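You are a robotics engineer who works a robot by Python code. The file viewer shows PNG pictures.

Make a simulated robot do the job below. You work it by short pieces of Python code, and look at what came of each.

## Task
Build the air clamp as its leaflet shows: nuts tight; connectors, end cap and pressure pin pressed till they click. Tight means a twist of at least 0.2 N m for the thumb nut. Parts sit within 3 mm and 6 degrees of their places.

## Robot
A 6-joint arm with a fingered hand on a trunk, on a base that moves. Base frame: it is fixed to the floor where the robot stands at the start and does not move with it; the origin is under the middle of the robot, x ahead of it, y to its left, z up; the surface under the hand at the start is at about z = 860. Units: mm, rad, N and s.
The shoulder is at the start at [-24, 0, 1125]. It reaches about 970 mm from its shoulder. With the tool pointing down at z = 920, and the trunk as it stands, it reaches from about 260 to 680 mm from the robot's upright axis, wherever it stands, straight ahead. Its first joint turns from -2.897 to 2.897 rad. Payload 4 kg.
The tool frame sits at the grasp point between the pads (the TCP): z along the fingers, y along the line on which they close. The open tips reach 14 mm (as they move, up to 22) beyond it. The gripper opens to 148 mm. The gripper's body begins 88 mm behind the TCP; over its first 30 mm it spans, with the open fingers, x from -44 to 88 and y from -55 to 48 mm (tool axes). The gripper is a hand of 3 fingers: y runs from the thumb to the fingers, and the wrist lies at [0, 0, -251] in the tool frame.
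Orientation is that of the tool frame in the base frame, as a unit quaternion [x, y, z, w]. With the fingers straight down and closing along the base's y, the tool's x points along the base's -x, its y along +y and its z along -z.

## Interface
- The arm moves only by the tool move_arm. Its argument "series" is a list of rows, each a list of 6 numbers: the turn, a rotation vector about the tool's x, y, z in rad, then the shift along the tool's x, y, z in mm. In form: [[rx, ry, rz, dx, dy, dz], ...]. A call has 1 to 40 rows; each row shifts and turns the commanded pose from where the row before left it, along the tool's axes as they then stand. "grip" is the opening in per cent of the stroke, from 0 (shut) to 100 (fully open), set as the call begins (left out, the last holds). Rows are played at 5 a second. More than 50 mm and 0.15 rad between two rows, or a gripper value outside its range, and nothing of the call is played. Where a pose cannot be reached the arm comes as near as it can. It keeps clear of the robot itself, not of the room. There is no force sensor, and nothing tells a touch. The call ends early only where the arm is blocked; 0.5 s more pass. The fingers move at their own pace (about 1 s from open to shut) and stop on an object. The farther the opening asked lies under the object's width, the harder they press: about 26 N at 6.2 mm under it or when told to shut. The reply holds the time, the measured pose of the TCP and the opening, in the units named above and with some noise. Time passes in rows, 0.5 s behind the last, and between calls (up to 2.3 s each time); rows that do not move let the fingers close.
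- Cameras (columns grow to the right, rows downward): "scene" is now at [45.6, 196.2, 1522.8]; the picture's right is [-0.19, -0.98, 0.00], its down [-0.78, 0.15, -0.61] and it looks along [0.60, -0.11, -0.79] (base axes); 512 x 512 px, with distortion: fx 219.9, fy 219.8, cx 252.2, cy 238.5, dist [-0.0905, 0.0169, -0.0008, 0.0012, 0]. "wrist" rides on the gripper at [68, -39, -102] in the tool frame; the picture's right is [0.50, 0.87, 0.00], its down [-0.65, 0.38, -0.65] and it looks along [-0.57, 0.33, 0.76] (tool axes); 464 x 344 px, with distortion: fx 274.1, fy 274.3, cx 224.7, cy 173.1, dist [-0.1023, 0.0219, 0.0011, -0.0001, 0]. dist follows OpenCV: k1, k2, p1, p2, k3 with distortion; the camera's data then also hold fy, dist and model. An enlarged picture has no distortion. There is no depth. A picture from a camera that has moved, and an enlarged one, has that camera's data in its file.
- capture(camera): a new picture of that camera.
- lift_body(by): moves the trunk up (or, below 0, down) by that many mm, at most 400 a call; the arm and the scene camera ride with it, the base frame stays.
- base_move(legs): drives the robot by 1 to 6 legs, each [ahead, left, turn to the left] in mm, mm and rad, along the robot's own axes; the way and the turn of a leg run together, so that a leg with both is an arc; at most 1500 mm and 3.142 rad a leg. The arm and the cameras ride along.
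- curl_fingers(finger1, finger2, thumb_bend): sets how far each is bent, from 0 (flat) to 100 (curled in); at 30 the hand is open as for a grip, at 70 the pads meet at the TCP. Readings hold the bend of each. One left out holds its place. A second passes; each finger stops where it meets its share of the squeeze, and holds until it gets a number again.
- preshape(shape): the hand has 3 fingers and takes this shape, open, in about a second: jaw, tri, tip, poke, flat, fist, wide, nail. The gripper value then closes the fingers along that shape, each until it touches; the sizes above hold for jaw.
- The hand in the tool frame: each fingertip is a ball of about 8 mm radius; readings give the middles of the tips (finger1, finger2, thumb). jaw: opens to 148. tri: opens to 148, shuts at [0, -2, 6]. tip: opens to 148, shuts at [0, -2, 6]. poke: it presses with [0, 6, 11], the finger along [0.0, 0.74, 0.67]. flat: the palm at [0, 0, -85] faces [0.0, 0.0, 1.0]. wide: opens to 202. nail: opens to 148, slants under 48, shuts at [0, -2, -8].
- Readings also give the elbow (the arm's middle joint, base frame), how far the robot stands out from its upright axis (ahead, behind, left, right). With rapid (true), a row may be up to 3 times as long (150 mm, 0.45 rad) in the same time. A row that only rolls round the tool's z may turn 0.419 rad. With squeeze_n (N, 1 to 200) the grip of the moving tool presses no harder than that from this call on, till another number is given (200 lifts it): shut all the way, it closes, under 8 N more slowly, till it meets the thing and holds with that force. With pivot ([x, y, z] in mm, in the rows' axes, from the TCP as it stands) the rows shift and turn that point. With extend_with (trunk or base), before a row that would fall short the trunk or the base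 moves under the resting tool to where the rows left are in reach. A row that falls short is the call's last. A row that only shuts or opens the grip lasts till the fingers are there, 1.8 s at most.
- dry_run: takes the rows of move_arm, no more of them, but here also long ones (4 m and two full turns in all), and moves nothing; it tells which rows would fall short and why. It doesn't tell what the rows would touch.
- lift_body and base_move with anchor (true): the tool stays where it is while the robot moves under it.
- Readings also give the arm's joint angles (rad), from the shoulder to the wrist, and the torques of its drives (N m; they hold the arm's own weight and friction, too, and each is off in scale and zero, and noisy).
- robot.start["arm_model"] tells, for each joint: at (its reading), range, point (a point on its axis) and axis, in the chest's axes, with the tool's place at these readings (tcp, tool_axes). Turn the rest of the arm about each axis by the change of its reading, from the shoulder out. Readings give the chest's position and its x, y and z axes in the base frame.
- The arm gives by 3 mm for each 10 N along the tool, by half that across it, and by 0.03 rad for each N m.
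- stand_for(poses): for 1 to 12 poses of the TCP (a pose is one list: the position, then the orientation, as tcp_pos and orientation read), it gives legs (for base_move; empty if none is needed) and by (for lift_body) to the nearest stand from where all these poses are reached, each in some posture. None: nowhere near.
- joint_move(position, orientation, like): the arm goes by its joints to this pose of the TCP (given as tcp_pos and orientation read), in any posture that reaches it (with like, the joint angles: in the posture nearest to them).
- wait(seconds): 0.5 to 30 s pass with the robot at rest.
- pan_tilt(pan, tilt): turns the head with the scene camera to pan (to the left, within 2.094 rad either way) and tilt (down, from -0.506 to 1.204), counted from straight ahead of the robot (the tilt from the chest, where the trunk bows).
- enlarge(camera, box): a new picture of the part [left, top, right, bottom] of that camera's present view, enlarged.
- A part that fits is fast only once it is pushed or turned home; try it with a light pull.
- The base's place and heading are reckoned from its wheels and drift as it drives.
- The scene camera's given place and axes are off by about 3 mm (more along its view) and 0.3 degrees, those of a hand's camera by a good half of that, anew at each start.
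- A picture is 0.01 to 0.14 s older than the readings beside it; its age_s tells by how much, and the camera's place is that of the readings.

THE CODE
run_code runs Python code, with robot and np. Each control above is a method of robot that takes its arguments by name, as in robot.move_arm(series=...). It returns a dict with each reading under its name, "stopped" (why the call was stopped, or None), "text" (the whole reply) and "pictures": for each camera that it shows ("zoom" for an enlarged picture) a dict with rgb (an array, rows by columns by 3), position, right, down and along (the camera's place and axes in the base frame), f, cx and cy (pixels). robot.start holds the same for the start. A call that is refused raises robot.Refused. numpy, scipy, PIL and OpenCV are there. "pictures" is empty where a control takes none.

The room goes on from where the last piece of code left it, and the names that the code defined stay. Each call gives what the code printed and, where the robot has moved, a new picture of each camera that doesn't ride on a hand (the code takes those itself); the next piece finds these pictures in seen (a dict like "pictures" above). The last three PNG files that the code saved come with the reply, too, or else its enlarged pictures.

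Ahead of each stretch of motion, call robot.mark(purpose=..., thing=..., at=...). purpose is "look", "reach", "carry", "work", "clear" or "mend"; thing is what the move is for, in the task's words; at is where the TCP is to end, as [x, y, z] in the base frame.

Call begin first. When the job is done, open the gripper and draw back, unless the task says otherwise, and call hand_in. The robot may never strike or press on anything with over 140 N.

Request:
begin()

```text
The code runs in /workdir/runs/start0.
time: 0.0
tcp_pos: [413.5, 85.8, 1195.3]
orientation: [0.001, 1.0, 0.0, 0.0]
width: 148.1
shape: jaw
bend: [30.0, 30.0, 30.0]
fingertips: [[70.5, 41.1, 5.9], [-71.4, 41.0, 5.8], [0.0, -81.4, 6.2]]
joint angles: [-0.215, 0.04, 0.0, 1.63, -0.03, 1.34, -1.353]
joint torques: [-0.4, -16.67, -0.64, -6.01, -0.13, 0.19, -0.1]
elbow: [78.0, 13.0, 1489.2]
trunk travel left (down, up): [-275.0, 42.0]
robot x, y, heading: [4.3, -0.4, 0.005]
stands out: [496.0, 278.0, 347.0, 260.0]
chest position: [-54.9, 0.7, 1128.8]
chest axes: [[0.9912, 0.0, -0.1322], [0.0, 1.0, 0.0], [0.1322, 0.0, 0.9912]]
head pan, tilt: [-0.187, 0.916]
at 0 s; pictures: scene
```

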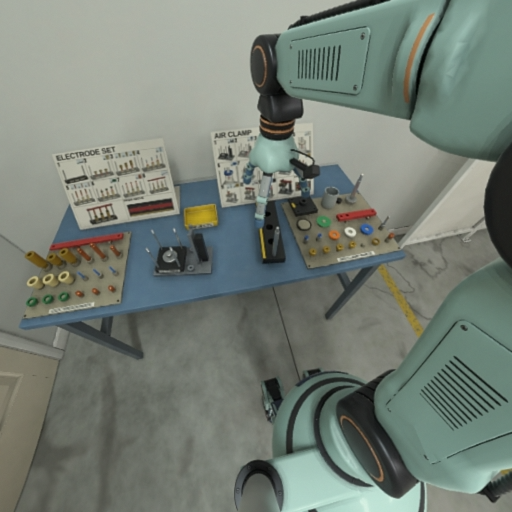

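```python
import numpy as np, json
from PIL import Image
print({k:v for k,v in robot.start.items() if k not in ('pictures',)})
def save(p,name):
    Image.fromarray(p['rgb']).save(name)
r=robot.enlarge(camera='scene',box=[205,115,325,215]); 
print(r['text'])
save(r['pictures']['zoom'],'a.png'); print(r['pictures']['zoom']['rgb'].shape)
r=robot.enlarge(camera='scene',box=[275,165,410,280]); save(r['pictures']['zoom'],'b.png')
r=robot.capture(camera='wrist'); save(r['pictures']['wrist'],'c.png')
print(r['text'])
```

```text
{'stopped': None, 'text': 'time: 0.0\ntcp_pos: [413.5, 85.8, 1195.3]\norientation: [0.001, 1.0, 0.0, 0.0]\nwidth: 148.1\nshape: jaw\nbend: [30.0, 30.0, 30.0]\nfingertips: [[70.5, 41.1, 5.9], [-71.4, 41.0, 5.8], [0.0, -81.4, 6.2]]\njoint angles: [-0.215, 0.04, 0.0, 1.63, -0.03, 1.34, -1.353]\njoint torques: [-0.4, -16.67, -0.64, -6.01, -0.13, 0.19, -0.1]\nelbow: [78.0, 13.0, 1489.2]\ntrunk travel left (down, up): [-275.0, 42.0]\nrobot x, y, heading: [4.3, -0.4, 0.005]\nstands out: [496.0, 278.0, 347.0, 260.0]\nchest position: [-54.9, 0.7, 1128.8]\nchest axes: [[0.9912, 0.0, -0.1322], [0.0, 1.0, 0.0], [0.1322, 0.0, 0.9912]]\nhead pan, tilt: [-0.187, 0.916]', 'time': 0.0, 'tcp_pos': [413.5, 85.8, 1195.3], 'orientation': [0.001, 1.0, 0.0, 0.0], 'width': 148.1, 'shape': 'jaw', 'bend': [30.0, 30.0, 30.0], 'fingertips': [[70.5, 41.1, 5.9], [-71.4, 41.0, 5.8], [0.0, -81.4, 6.2]], 'joint angles': [-0.215, 0.04, 0.0, 1.63, -0.03, 1.34, -1.353], 'joint torques': [-0.4, -16.67, -0.64, -6.01, -0.13, 0.19, -0.1], 'elbow': [78.0, 13.0, 1489.2], 'trunk travel left (down, up)': [-275.0, 42.0], 'robot x, y, heading': [4.3, -0.4, 0.005], 'stands out': [496.0, 278.0, 347.0, 260.0], 'chest position': [-54.9, 0.7, 1128.8], 'chest axes': [[0.9912, 0.0, -0.1322], [0.0, 1.0, 0.0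], [0.1322, 0.0, 0.9912]], 'head pan, tilt': [-0.187, 0.916], 'arm_model': {'at': [-0.21415, 0.04084, 0.0, 1.63031, -0.02897, 1.34041, -1.35176], 'range': [[-2.86234, 2.86234], [-1.46608, 2.05949], [0.0, 0.0], [0.03491, 2.56563], [-2.86234, 2.86234], [-2.00713, 2.00713], [-3.00197, 3.00197]], 'point': [[30.0, 0.0, -167.5], [30.0, 0.0, 0.0], [34.5, 1.0, 112.2], [82.1, 11.3, 372.5], [193.3, 35.5, 399.3], [421.8, 85.2, 375.7], [431.1, 85.2, 306.4]], 'axis': [[0.0, 0.0, -1.0], [-0.2125, 0.9772, 0.0], [0.0, 0.0, 0.0], [-0.2125, 0.9772, 0.0], [0.9723, 0.2114, -0.1002], [-0.2152, 0.9761, -0.0289], [0.1328, -0.0001, -0.9911]], 'slides': [False, False, False, False, False, False, False], 'tcp': [455.1, 85.2, 127.3], 'tool_axes': [[-0.9911, 0.0001, -0.1328], [0.0001, 1.0, 0.0], [0.1328, -0.0001, -0.9911]]}}
4.12 times; it has an f, cx and cy of its own
(512, 512, 3)
taken
at 0 s; pictures: a.png, b.png, c.png
```

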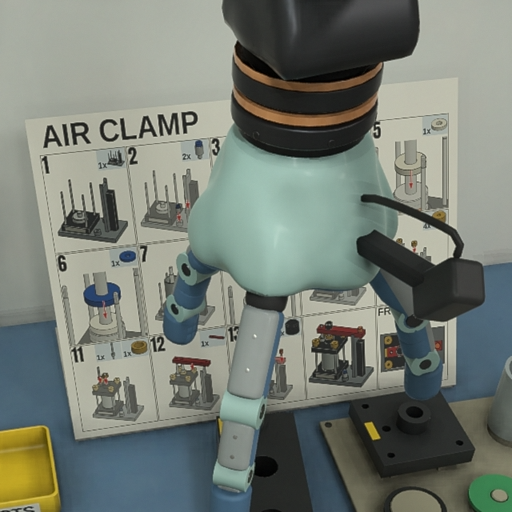

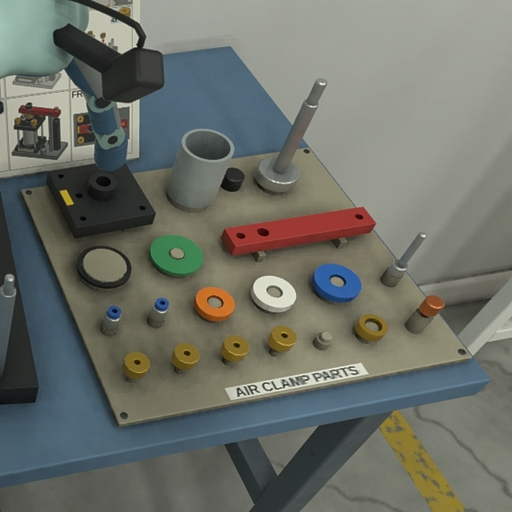

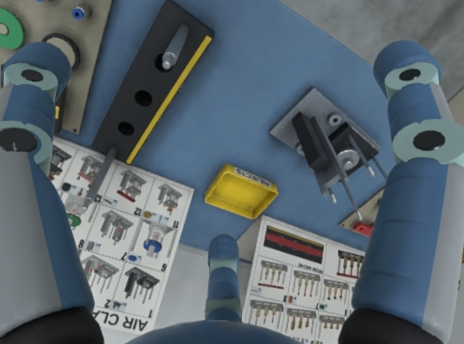

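```python
def zoom(cam,box,name,scale=2):
    r=robot.enlarge(camera=cam,box=box); p=r['pictures']['zoom']
    im=Image.fromarray(p['rgb'])
    if scale!=1: im=im.resize((int(im.width*scale),int(im.height*scale)),Image.LANCZOS)
    im.save(name); return p
p1=zoom('scene',[135,205,225,295],'a.png')
p2=zoom('scene',[230,190,315,275],'b.png')
p3=zoom('wrist',[0,130,200,330],'c.png')
print({k:v for k,v in p1.items() if k!='rgb'})
print({k:v for k,v in p3.items() if k!='rgb'})
print({k:v for k,v in robot.start['pictures']['scene'].items() if k!='rgb'})
```

```text
{'position': array([  45.6,  196.2, 1522.8]), 'right': array([-0.1855, -0.9826,  0.    ]), 'down': array([-0.7798,  0.1472, -0.6085]), 'along': array([ 0.5979, -0.1129, -0.7936]), 'f': 1196.4, 'cx': 660.2, 'cy': 190.4, 'age_s': 0.043}
{'position': array([ 345.2,   46.4, 1297.4]), 'right': array([-0.5002,  0.8659, -0.0015]), 'down': array([0.6548, 0.3795, 0.6536]), 'along': array([ 0.5665,  0.3259, -0.7568]), 'f': 436.9, 'cx': 429.8, 'cy': 73.9, 'age_s': 0.035}
{'position': array([  45.6,  196.2, 1522.8]), 'right': array([-0.1855, -0.9826,  0.    ]), 'down': array([-0.7798,  0.1472, -0.6085]), 'along': array([ 0.5979, -0.1129, -0.7936]), 'f': 219.9, 'cx': 252.2, 'cy': 238.5, 'fy': 219.8, 'dist': array([-0.0905,  0.0169, -0.0008,  0.0012,  0.    ]), 'model': 'radial', 'age_s': 0.043}
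at 0 s; pictures: a.png, b.png, c.png
```

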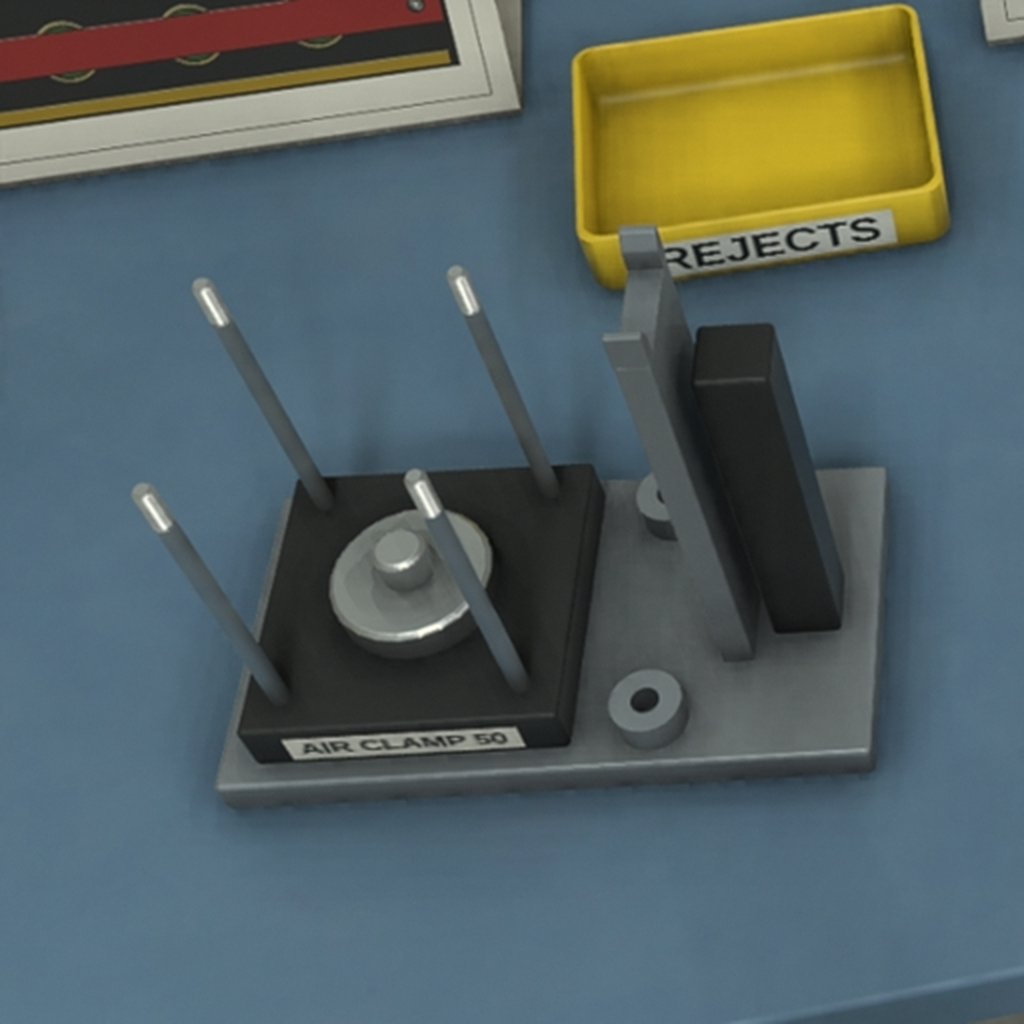

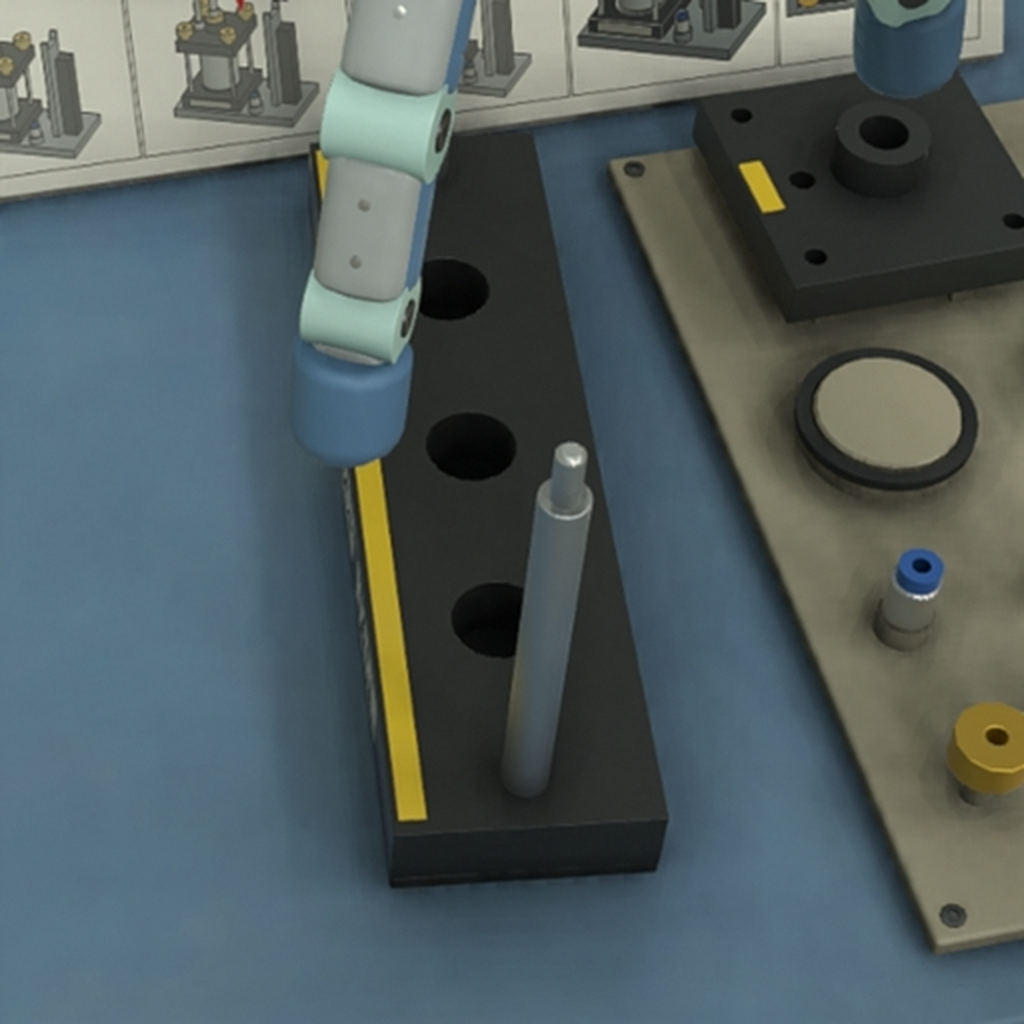

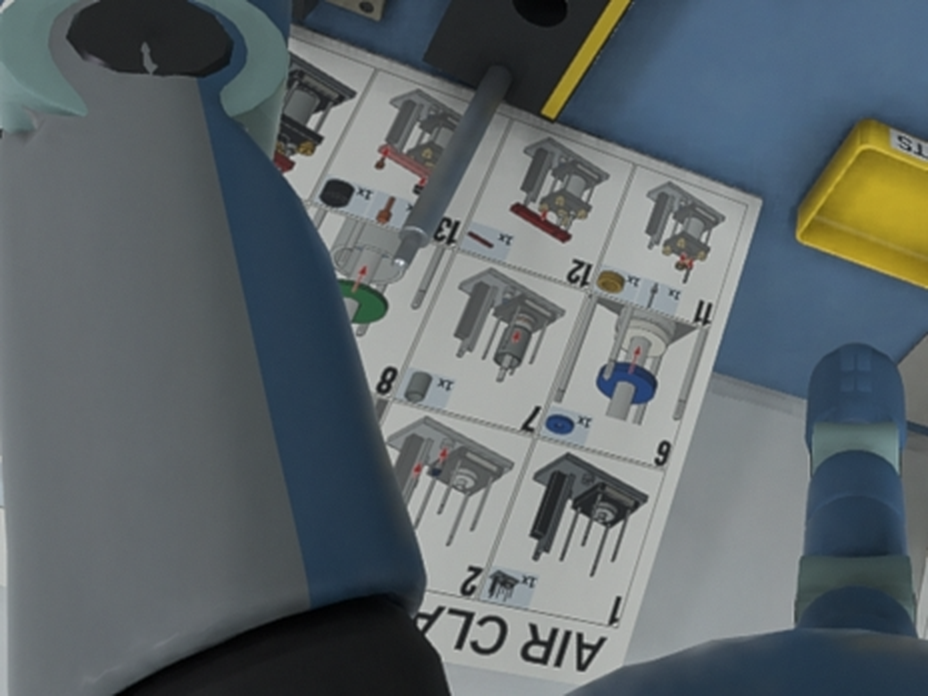

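```python
import cv2
from scipy.spatial.transform import Rotation as Rot
np.set_printoptions(precision=2,suppress=True,linewidth=150)
def ray(p,u,v):
    if 'dist' in p and p['dist'] is not None:
        K=np.array([[p['f'],0,p['cx']],[0,p.get('fy',p['f']),p['cy']],[0,0,1.]])
        xy=cv2.undistortPointsIter(np.array([[[u,v]]],float),K,np.array(p['dist'],float),None,None,(cv2.TERM_CRITERIA_COUNT|cv2.TERM_CRITERIA_EPS,100,1e-9))[0,0]
    else:
        xy=np.array([(u-p['cx'])/p['f'],(v-p['cy'])/p['f']])
    d=xy[0]*np.array(p['right'])+xy[1]*np.array(p['down'])+np.array(p['along'])
    return np.array(p['position'],float),d/np.linalg.norm(d)
def hit(p,u,v,z):
    o,d=ray(p,u,v); return o+d*(z-o[2])/d[2]
def proj(p,X):
    X=np.atleast_2d(np.array(X,float))-np.array(p['position'])
    x=X@np.array(p['right']);y=X@np.array(p['down']);z=X@np.array(p['along'])
    x=x/z;y=y/z
    if 'dist' in p and p['dist'] is not None:
        k1,k2,p1,p2,k3=p['dist'];r2=x*x+y*y;s=1+k1*r2+k2*r2**2+k3*r2**3
        x,y=x*s+2*p1*x*y+p2*(r2+2*x*x),y*s+p1*(r2+2*y*y)+2*p2*x*y
    return np.squeeze(np.stack([p['f']*x+p['cx'],p.get('fy',p['f'])*y+p['cy']],-1))
def tri(obs):
    A=np.zeros((3,3));b=np.zeros(3);rs=[]
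    for p,u,v in obs:
        o,d=ray(p,u,v);M=np.eye(3)-np.outer(d,d);A+=M;b+=M@o;rs.append((o,M))
    X=np.linalg.solve(A,b)
    return X,[float(np.linalg.norm(M@(X-o))) for o,M in rs]
S0=robot.start['pictures']['scene']
for n,(u,v) in dict(tableFL=(22,323),tableFR=(405,253),tableBR=(338,165),fix=(170,262),fixR=(210,272),trayFL=(308,268),trayFR=(400,249),trayBL=(281,206),trayBR=(357,193),leafBL=(221,207),leafBR=(313,195),barF=(273,263)).items():
    print(n,hit(S0,u,v,860))
Z0=dict(fix=p1,bar=p2)
Z0['tray1']=zoom('scene',[280,170,365,255],'a.png')
Z0['tray2']=zoom('scene',[325,170,410,255],'b.png')
Z0['tray3']=zoom('scene',[295,205,380,290],'c.png')
```

```text
tableFL [346.72 886.77 860.  ]
tableFR [ 370.37 -449.68  860.  ]
tableBR [ 940.18 -431.86  860.  ]
fix [495.53 409.06 860.  ]
fixR [429.78 270.54 860.  ]
trayFL [382.38 -64.11 860.  ]
trayFR [ 390.83 -440.76  860.  ]
trayBL [695.01 -52.34 860.  ]
trayBR [ 716.02 -424.74  860.  ]
leafBL [736.94 201.76 860.  ]
leafBR [ 737.78 -214.47  860.  ]
barF [425.04  50.38 860.  ]
at 0 s; pictures: a.png, b.png, c.png
```

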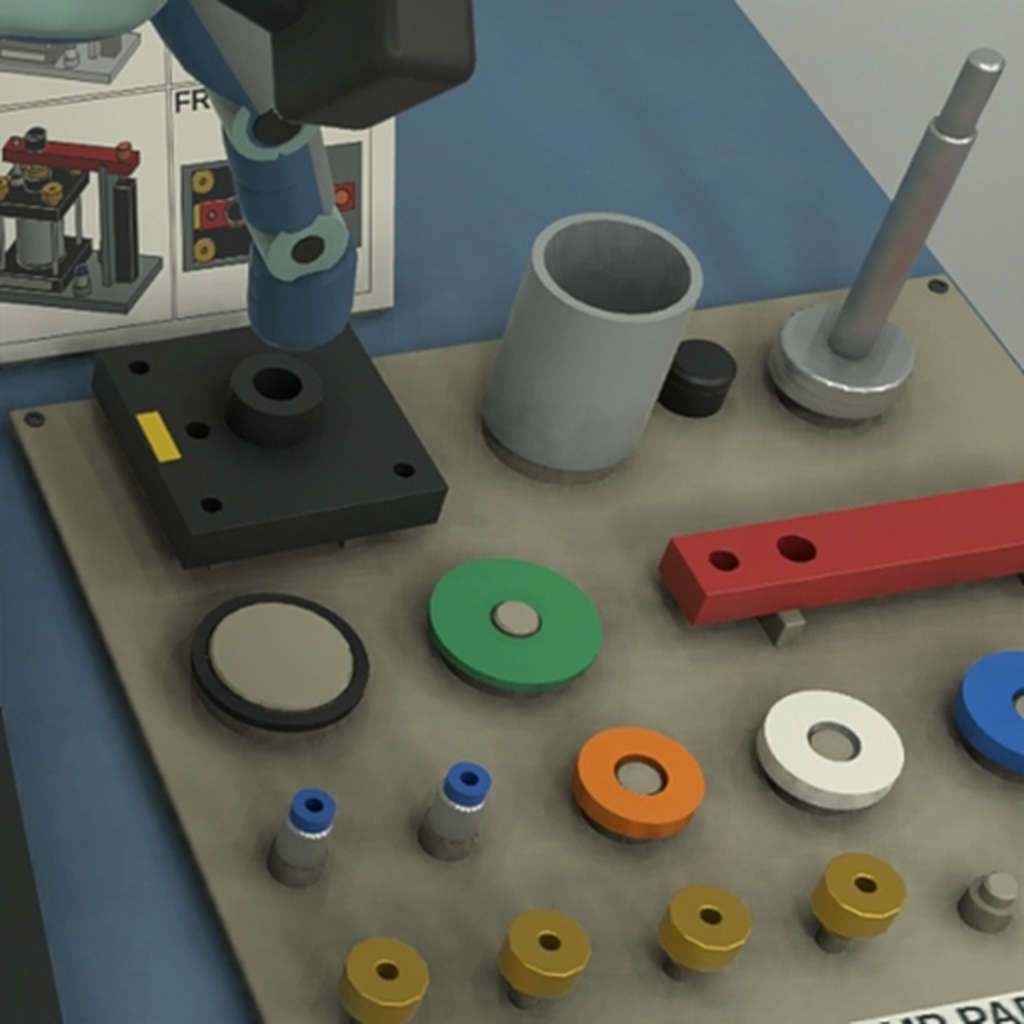

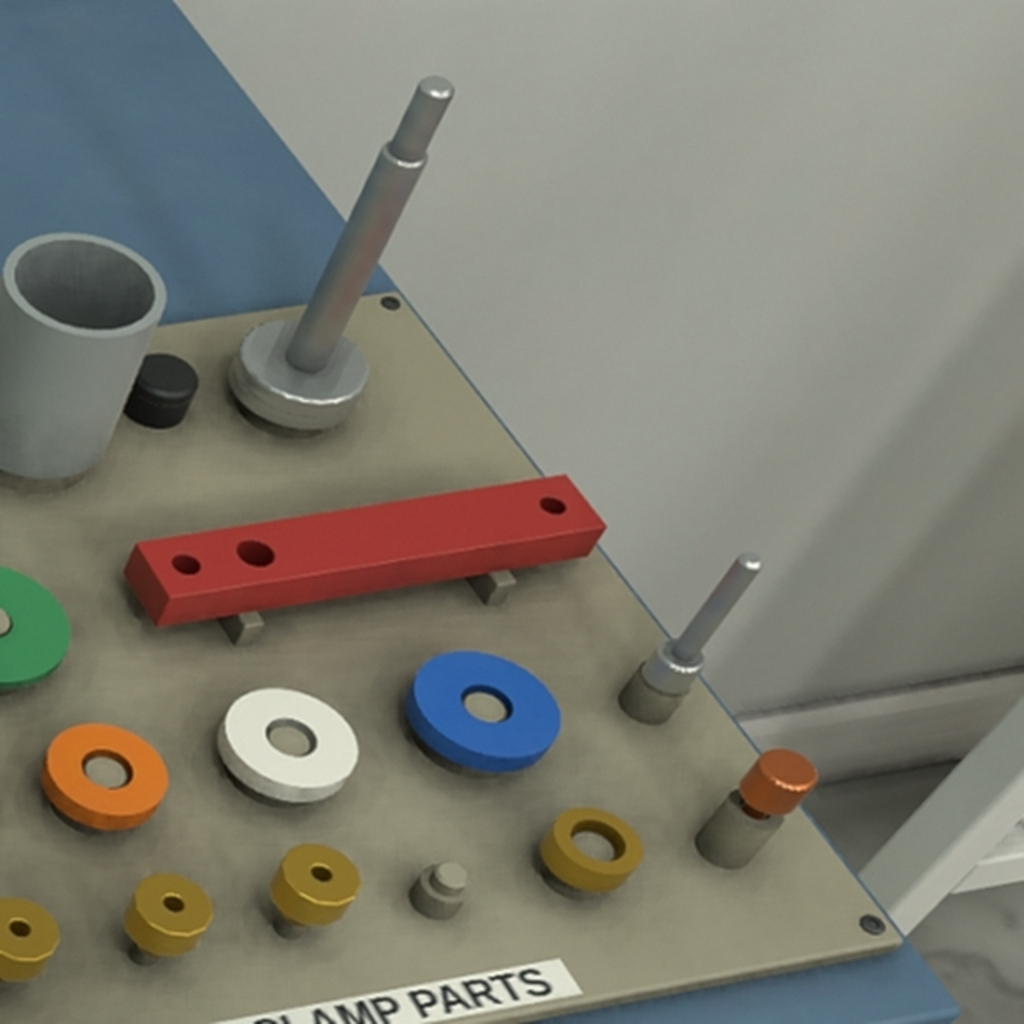

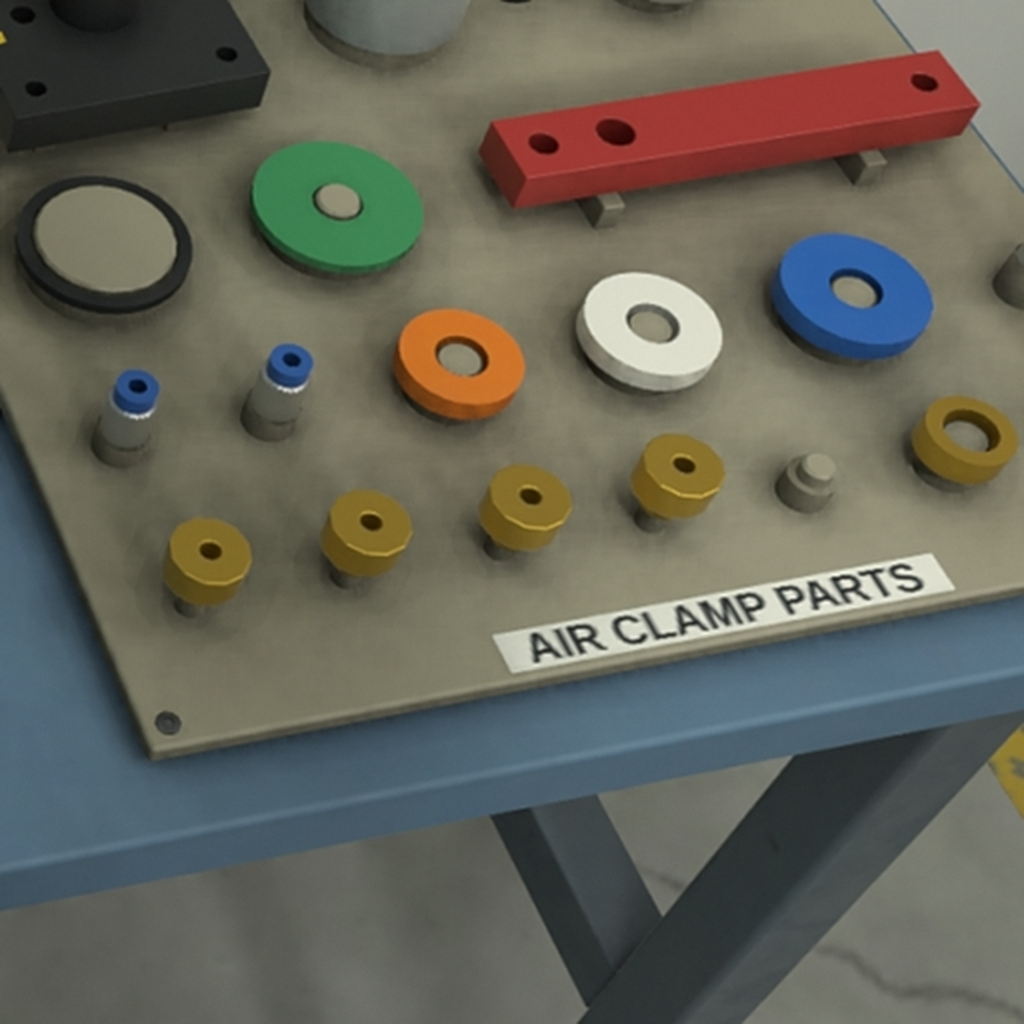

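```python
def zh(k,u,v,z,s=2): return hit(Z0[k],(u+.5)/s-.5,(v+.5)/s-.5,z)
for n,(k,u,v,z) in dict(conn1=('tray3',122,440,866),conn2=('tray3',271,415,866),nut1=('tray3',190,600,866),nut4=('tray3',650,515,866),peg=('tray3',805,490,866),thumb=('tray3',945,465,866),pin=('tray2',728,840,866),stud=('tray2',648,698,866),rod=('tray2',293,400,866),cap=('tray2',157,405,866),tube=('tray1',560,435,866),head=('tray1',270,440,895),oring=('tray1',280,660,880),green=('tray1',516,620,885),bar=('tray2',370,540,895),
   fixc=('fix',410,600,890),s1=('fix',648,705,880),rodFL=('fix',280,695,890),rodFR=('fix',520,683,890),rodBL=('fix',324,503,890),rodBR=('fix',549,492,890),plFL=('fix',220,785,870),plFR=('fix',872,750,870),plBR=('fix',886,468,870)).items():
    X=zh(k,u,v,z);print(n,X,np.hypot(*X[:2]).round())
q=[0,1,0,0]
print(robot.stand_for(poses=[[660,-350,1000]+q,[660,-350,1080]+q,[490,410,900]+q,[490,410,1180]+q,[430,-390,900]+q,[430,-110,890]+q])['text'])
```

```text
conn1 [488.78 -90.39 866.  ] 497.0
conn2 [ 489.47 -141.63  866.  ] 510.0
nut1 [425.91 -90.64 866.  ] 435.0
nut4 [ 429.37 -245.21  866.  ] 494.0
peg [ 429.25 -298.34  866.  ] 523.0
thumb [ 430.03 -347.52  866.  ] 553.0
pin [ 433.16 -406.47  866.  ] 594.0
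stud [ 495.62 -414.11  866.  ] 646.0
rod [ 661.28 -360.6   866.  ] 753.0
cap [ 668.51 -307.    866.  ] 736.0
tube [ 656.87 -249.5   866.  ] 703.0
head [ 646.4  -128.84  895.  ] 659.0
oring [ 559.96 -105.89  880.  ] 570.0
green [ 558.27 -187.27  885.  ] 589.0
bar [ 561.58 -329.89  895.  ] 651.0
fixc [490.64 400.83 890.  ] 634.0
s1 [445.24 330.74 880.  ] 555.0
rodFL [463.2  438.08 890.  ] 638.0
rodFR [453.98 366.74 890.  ] 584.0
rodBL [533.33 429.48 890.  ] 685.0
rodBR [524.32 358.6  890.  ] 635.0
plFL [447.42 461.34 870.  ] 643.0
plFR [422.66 265.44 870.  ] 499.0
plBR [528.5  253.04 870.  ] 586.0
legs: [[225.0, 75.0, 0.0]]
by: 0.0
at 0 s; pictures: scene
```

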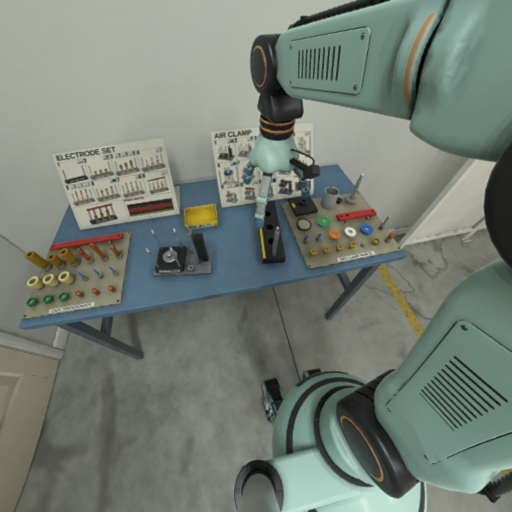

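```python
def height(p,u,v,xy):
    o,d=ray(p,u,v); t=np.dot(np.array(xy[:2])-o[:2],d[:2])/np.dot(d[:2],d[:2]); X=o+t*d; return X
def h2(k,u,v,xy,s=2): return height(Z0[k],(u+.5)/s-.5,(v+.5)/s-.5,xy)
print(h2('fix',144,490,(463.2,438.1)),h2('fix',415,477,(454,366.7)),h2('fix',457,273,(524.3,358.6)))
b=zh('fix',737,660,870);print(b,h2('fix',627,340,b),h2('fix',637,365,b))
b=zh('fix',808,630,870);print(b,h2('fix',735,380,b))
b=zh('bar',527,785,885);print(b,h2('bar',570,452,b))
print(h2('tray2',435,88,(661.3,-360.6)),h2('tray2',405,150,(661.3,-360.6)),h2('tray1',617,267,(656.9,-249.5)))
AM=robot.start['arm_model']
def fk(q):
    T=np.eye(4)
    for i in range(7):
        a=np.array(AM['axis'][i],float)
        if not a.any(): continue
        a/=np.linalg.norm(a);p=np.array(AM['point'][i],float)
        R=Rot.from_rotvec(a*(q[i]-AM['at'][i])).as_matrix()
        M=np.eye(4);M[:3,:3]=R;M[:3,3]=p-R@p;T=T@M
    E=np.eye(4);E[:3,:3]=np.array(AM['tool_axes']).T;E[:3,3]=AM['tcp']
    return T@E
W=lambda T:T[:3,3]-251*T[:3,2]
for q4 in [0.035,0.1,0.2,0.3,0.5,1,2,2.5656]:
    q=list(AM['at']);q[3]=q4;print(q4,np.linalg.norm(W(fk(q))-[30,0,0]))
for z in (600,700,800,860):print(z,hit(S0,345,410,z),hit(S0,385,372,z),hit(S0,455,300,z))
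print(hit(S0,262,462,1100),hit(S0,262,462,700),hit(S0,320,372,300))
```

```text
[463.64 437.34 997.63] [454.21 366.2  998.08] [524.78 357.16 998.52]
[462.69 304.96 870.  ] [ 463.28  302.64 1031.05] [ 463.33  302.47 1020.27]
[469.66 282.31 870.  ] [470.05 280.35 999.76]
[440.11  45.05 885.  ] [ 440.53   46.16 1033.47]
[ 663.13 -358.56 1009.6 ] [ 663.16 -358.53  983.63] [ 658.05 -247.92  944.33]
0.035 721.1062036582819
0.1 722.8009793991683
0.2 723.9196526864768
0.3 723.231741490077
0.5 716.4476085620627
1 668.5454837469969
2 453.9268332690319
2.5656 279.1363366742946
600 [ -53.26 -110.62  600.  ] [  24.09 -308.3   600.  ] [ 211.51 -792.13  600.  ]
700 [-42.54 -77.37 700.  ] [  26.42 -253.63  700.  ] [ 193.53 -685.03  700.  ]
800 [-31.83 -44.12 800.  ] [  28.75 -198.96  800.  ] [ 175.55 -577.93  800.  ]
860 [-25.4  -24.17 860.  ] [  30.15 -166.15  860.  ] [ 164.76 -513.67  860.  ]
[ -35.19  197.64 1100.  ] [-111.63  199.01  700.  ] [  91.   -151.15  300.  ]
at 0 s; pictures: none, as the robot has not moved
```

```python
robot.mark(purpose='reach',thing='connector (stand that reaches tray and clamp base)',at=[508,255,1195])
r=robot.base_move(legs=[[155,15,0.35]]);print(r['text'])
r=robot.pan_tilt(pan=-0.42,tilt=0.95);print(r['text'])
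```

```text
time: 1.8
tcp_pos: [517.4, 260.6, 1195.4]
orientation: [-0.169, 0.986, 0.0, 0.0]
width: 148.1
shape: jaw
bend: [30.0, 30.0, 30.0]
fingertips: [[70.5, 41.1, 5.9], [-71.4, 41.0, 5.8], [0.0, -81.4, 6.2]]
joint angles: [-0.215, 0.04, 0.0, 1.63, -0.03, 1.34, -1.353]
joint torques: [-0.29, -16.01, -0.64, -5.77, -0.09, 0.18, -0.12]
elbow: [225.5, 80.0, 1486.8]
trunk travel left (down, up): [-275.0, 42.0]
robot x, y, heading: [154.0, 40.2, 0.338]
stands out: [497.0, 278.0, 347.0, 260.0]
chest position: [104.7, 23.3, 1129.0]
chest axes: [[0.9341, 0.3314, -0.1327], [-0.3344, 0.9424, -0.0001], [0.125, 0.0445, 0.9912]]
head pan, tilt: [-0.187, 0.916]
time: 3.0
tcp_pos: [517.1, 260.6, 1195.6]
orientation: [-0.169, 0.986, 0.0, 0.0]
width: 148.1
shape: jaw
bend: [30.0, 30.0, 30.0]
fingertips: [[70.5, 41.1, 5.9], [-71.4, 41.0, 5.8], [0.0, -81.4, 6.2]]
joint angles: [-0.215, 0.04, 0.0, 1.63, -0.03, 1.34, -1.351]
joint torques: [-0.17, -16.36, -0.75, -6.2, -0.08, 0.16, -0.11]
elbow: [225.5, 80.0, 1486.8]
trunk travel left (down, up): [-275.0, 42.0]
robot x, y, heading: [154.4, 40.3, 0.34]
stands out: [496.0, 278.0, 354.0, 260.0]
chest position: [104.6, 23.1, 1128.9]
chest axes: [[0.934, 0.3318, -0.1322], [-0.3348, 0.9423, 0.0], [0.1246, 0.0443, 0.9912]]
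head pan, tilt: [-0.419, 0.948]
at 3 s; pictures: scene
```

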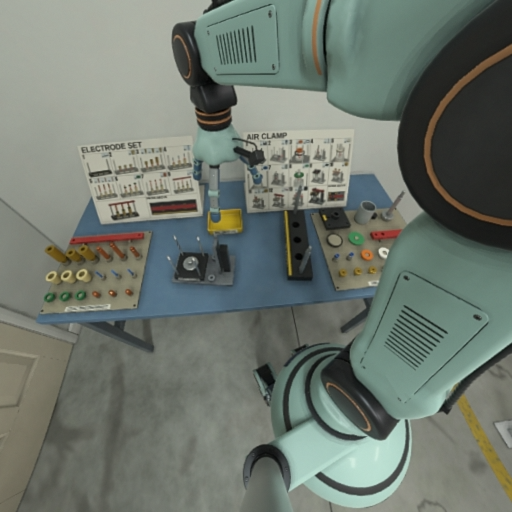

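```python
S1=seen['scene']
print({k:v for k,v in S1.items() if k!='rgb'})
zoom('scene',[240,125,320,205],'a.png',3)
zoom('scene',[280,125,360,205],'b.png',3)
zoom('scene',[243,140,355,220],'c.png',3);
```

```text
{'position': array([ 132.3,  224.5, 1520.4]), 'right': array([-0.08, -1.  ,  0.  ]), 'down': array([-0.81,  0.06, -0.58]), 'along': array([ 0.58, -0.05, -0.81]), 'f': 219.9, 'cx': 252.2, 'cy': 238.5, 'fy': 219.8, 'dist': array([-0.09,  0.02, -0.  ,  0.  ,  0.  ]), 'model': 'radial', 'age_s': 0.026}
at 3 s; pictures: a.png, b.png, c.png
```

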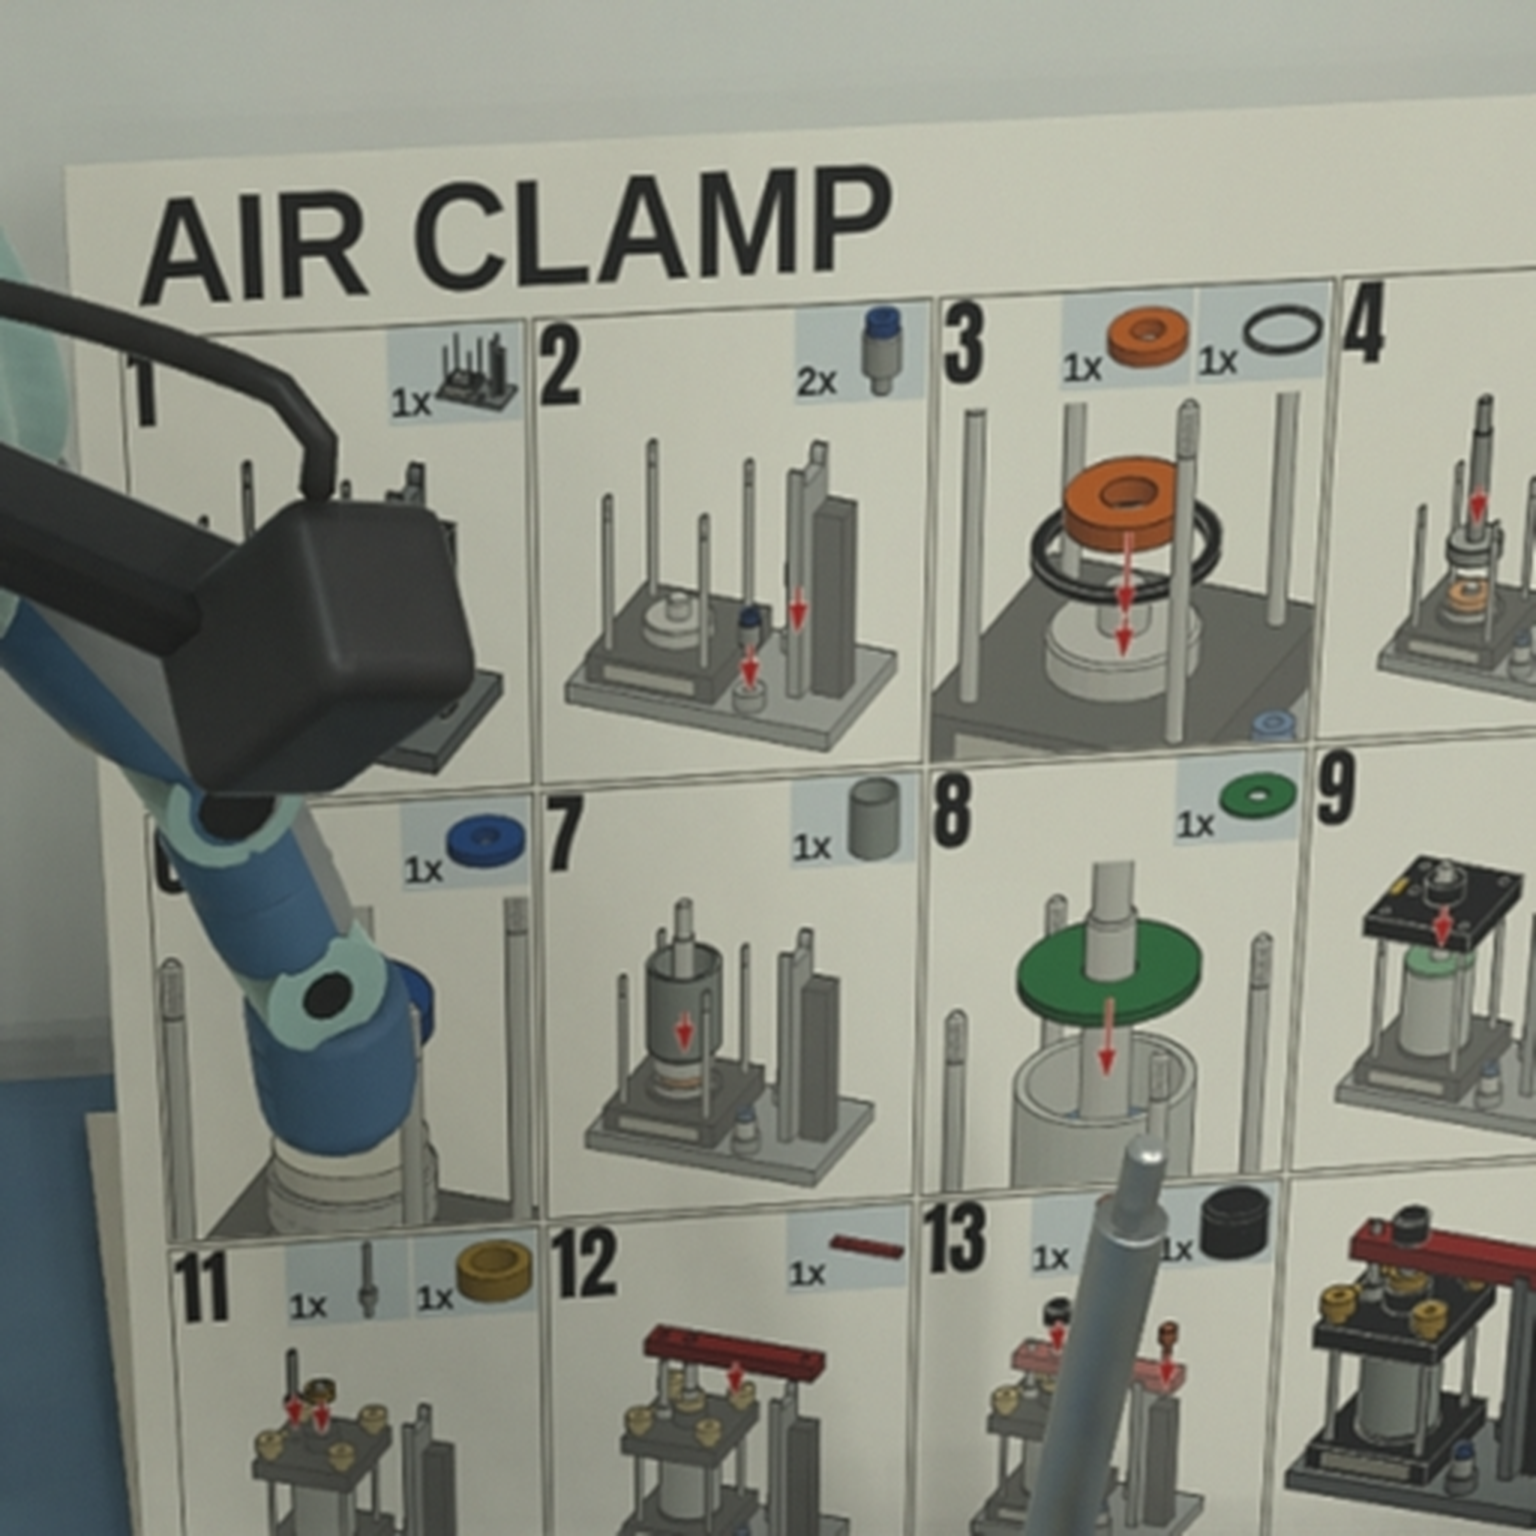

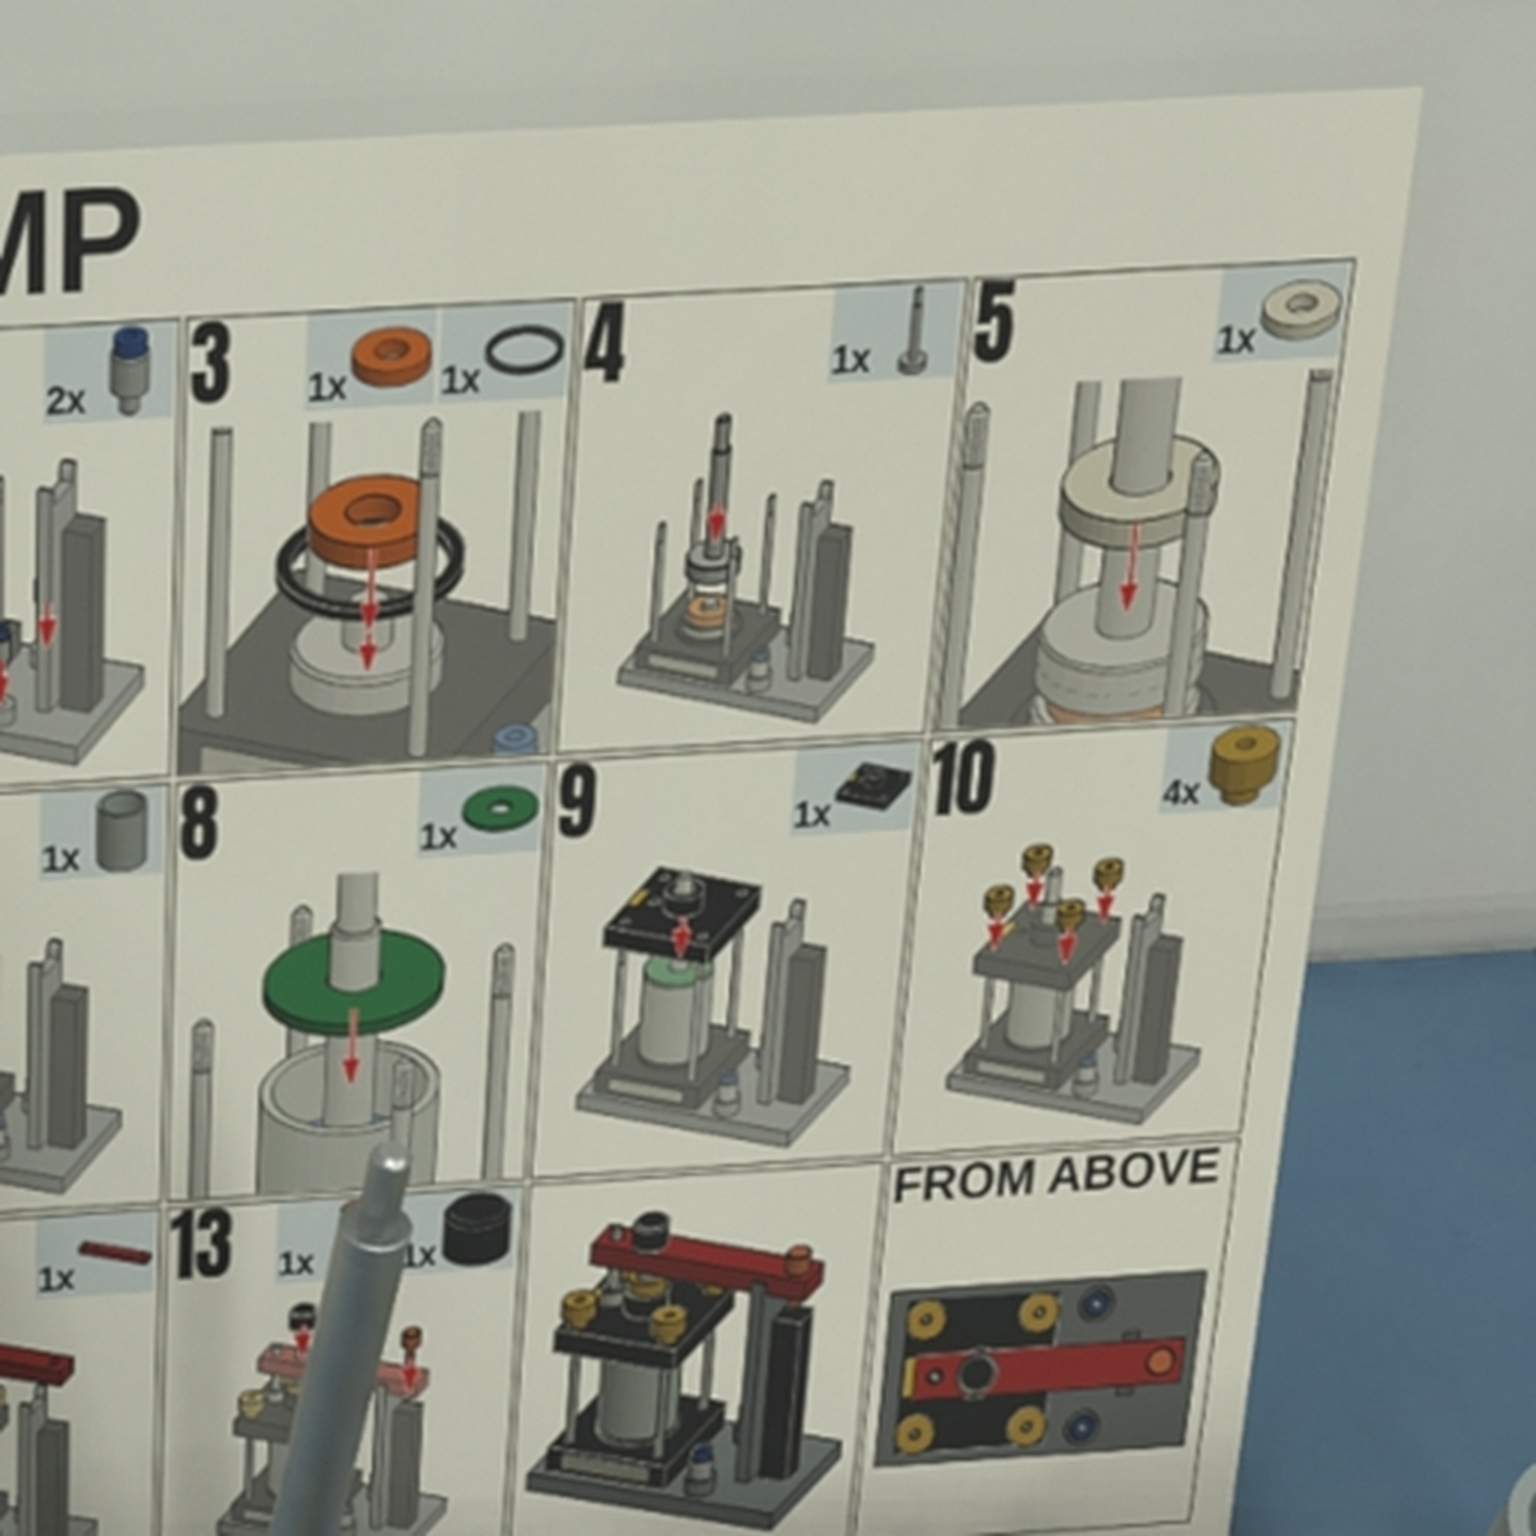

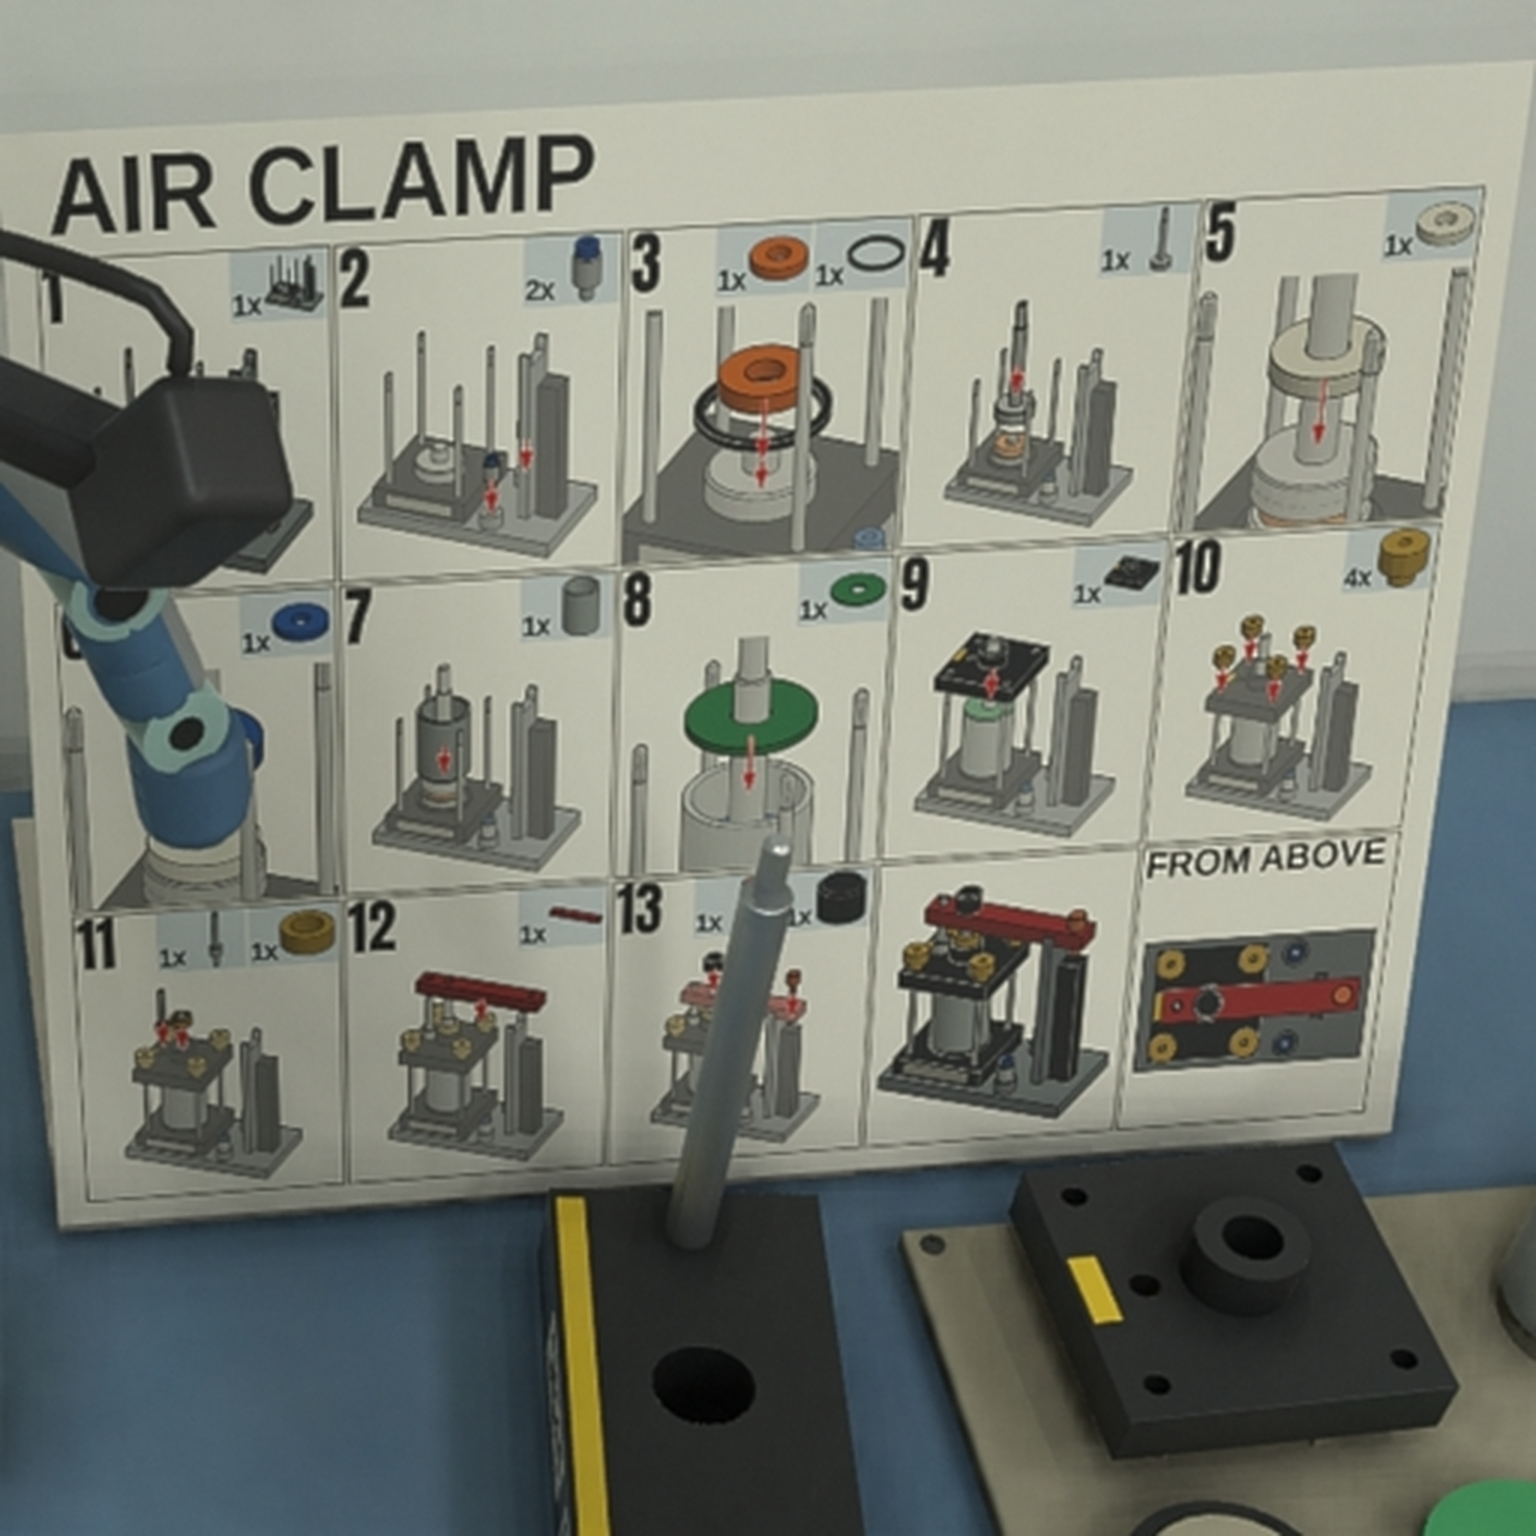

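```python
Z1={}
r=robot.capture(camera='wrist');W1=r['pictures']['wrist'];Image.fromarray(W1['rgb']).resize((928,688),Image.LANCZOS).save('a.png')
Z1['hand']=zoom('scene',[165,105,285,225],'b.png',2.5)
Z1['fix']=zoom('scene',[158,218,243,303],'c.png',2.5)
```

```text
at 3 s; pictures: a.png, b.png, c.png
```

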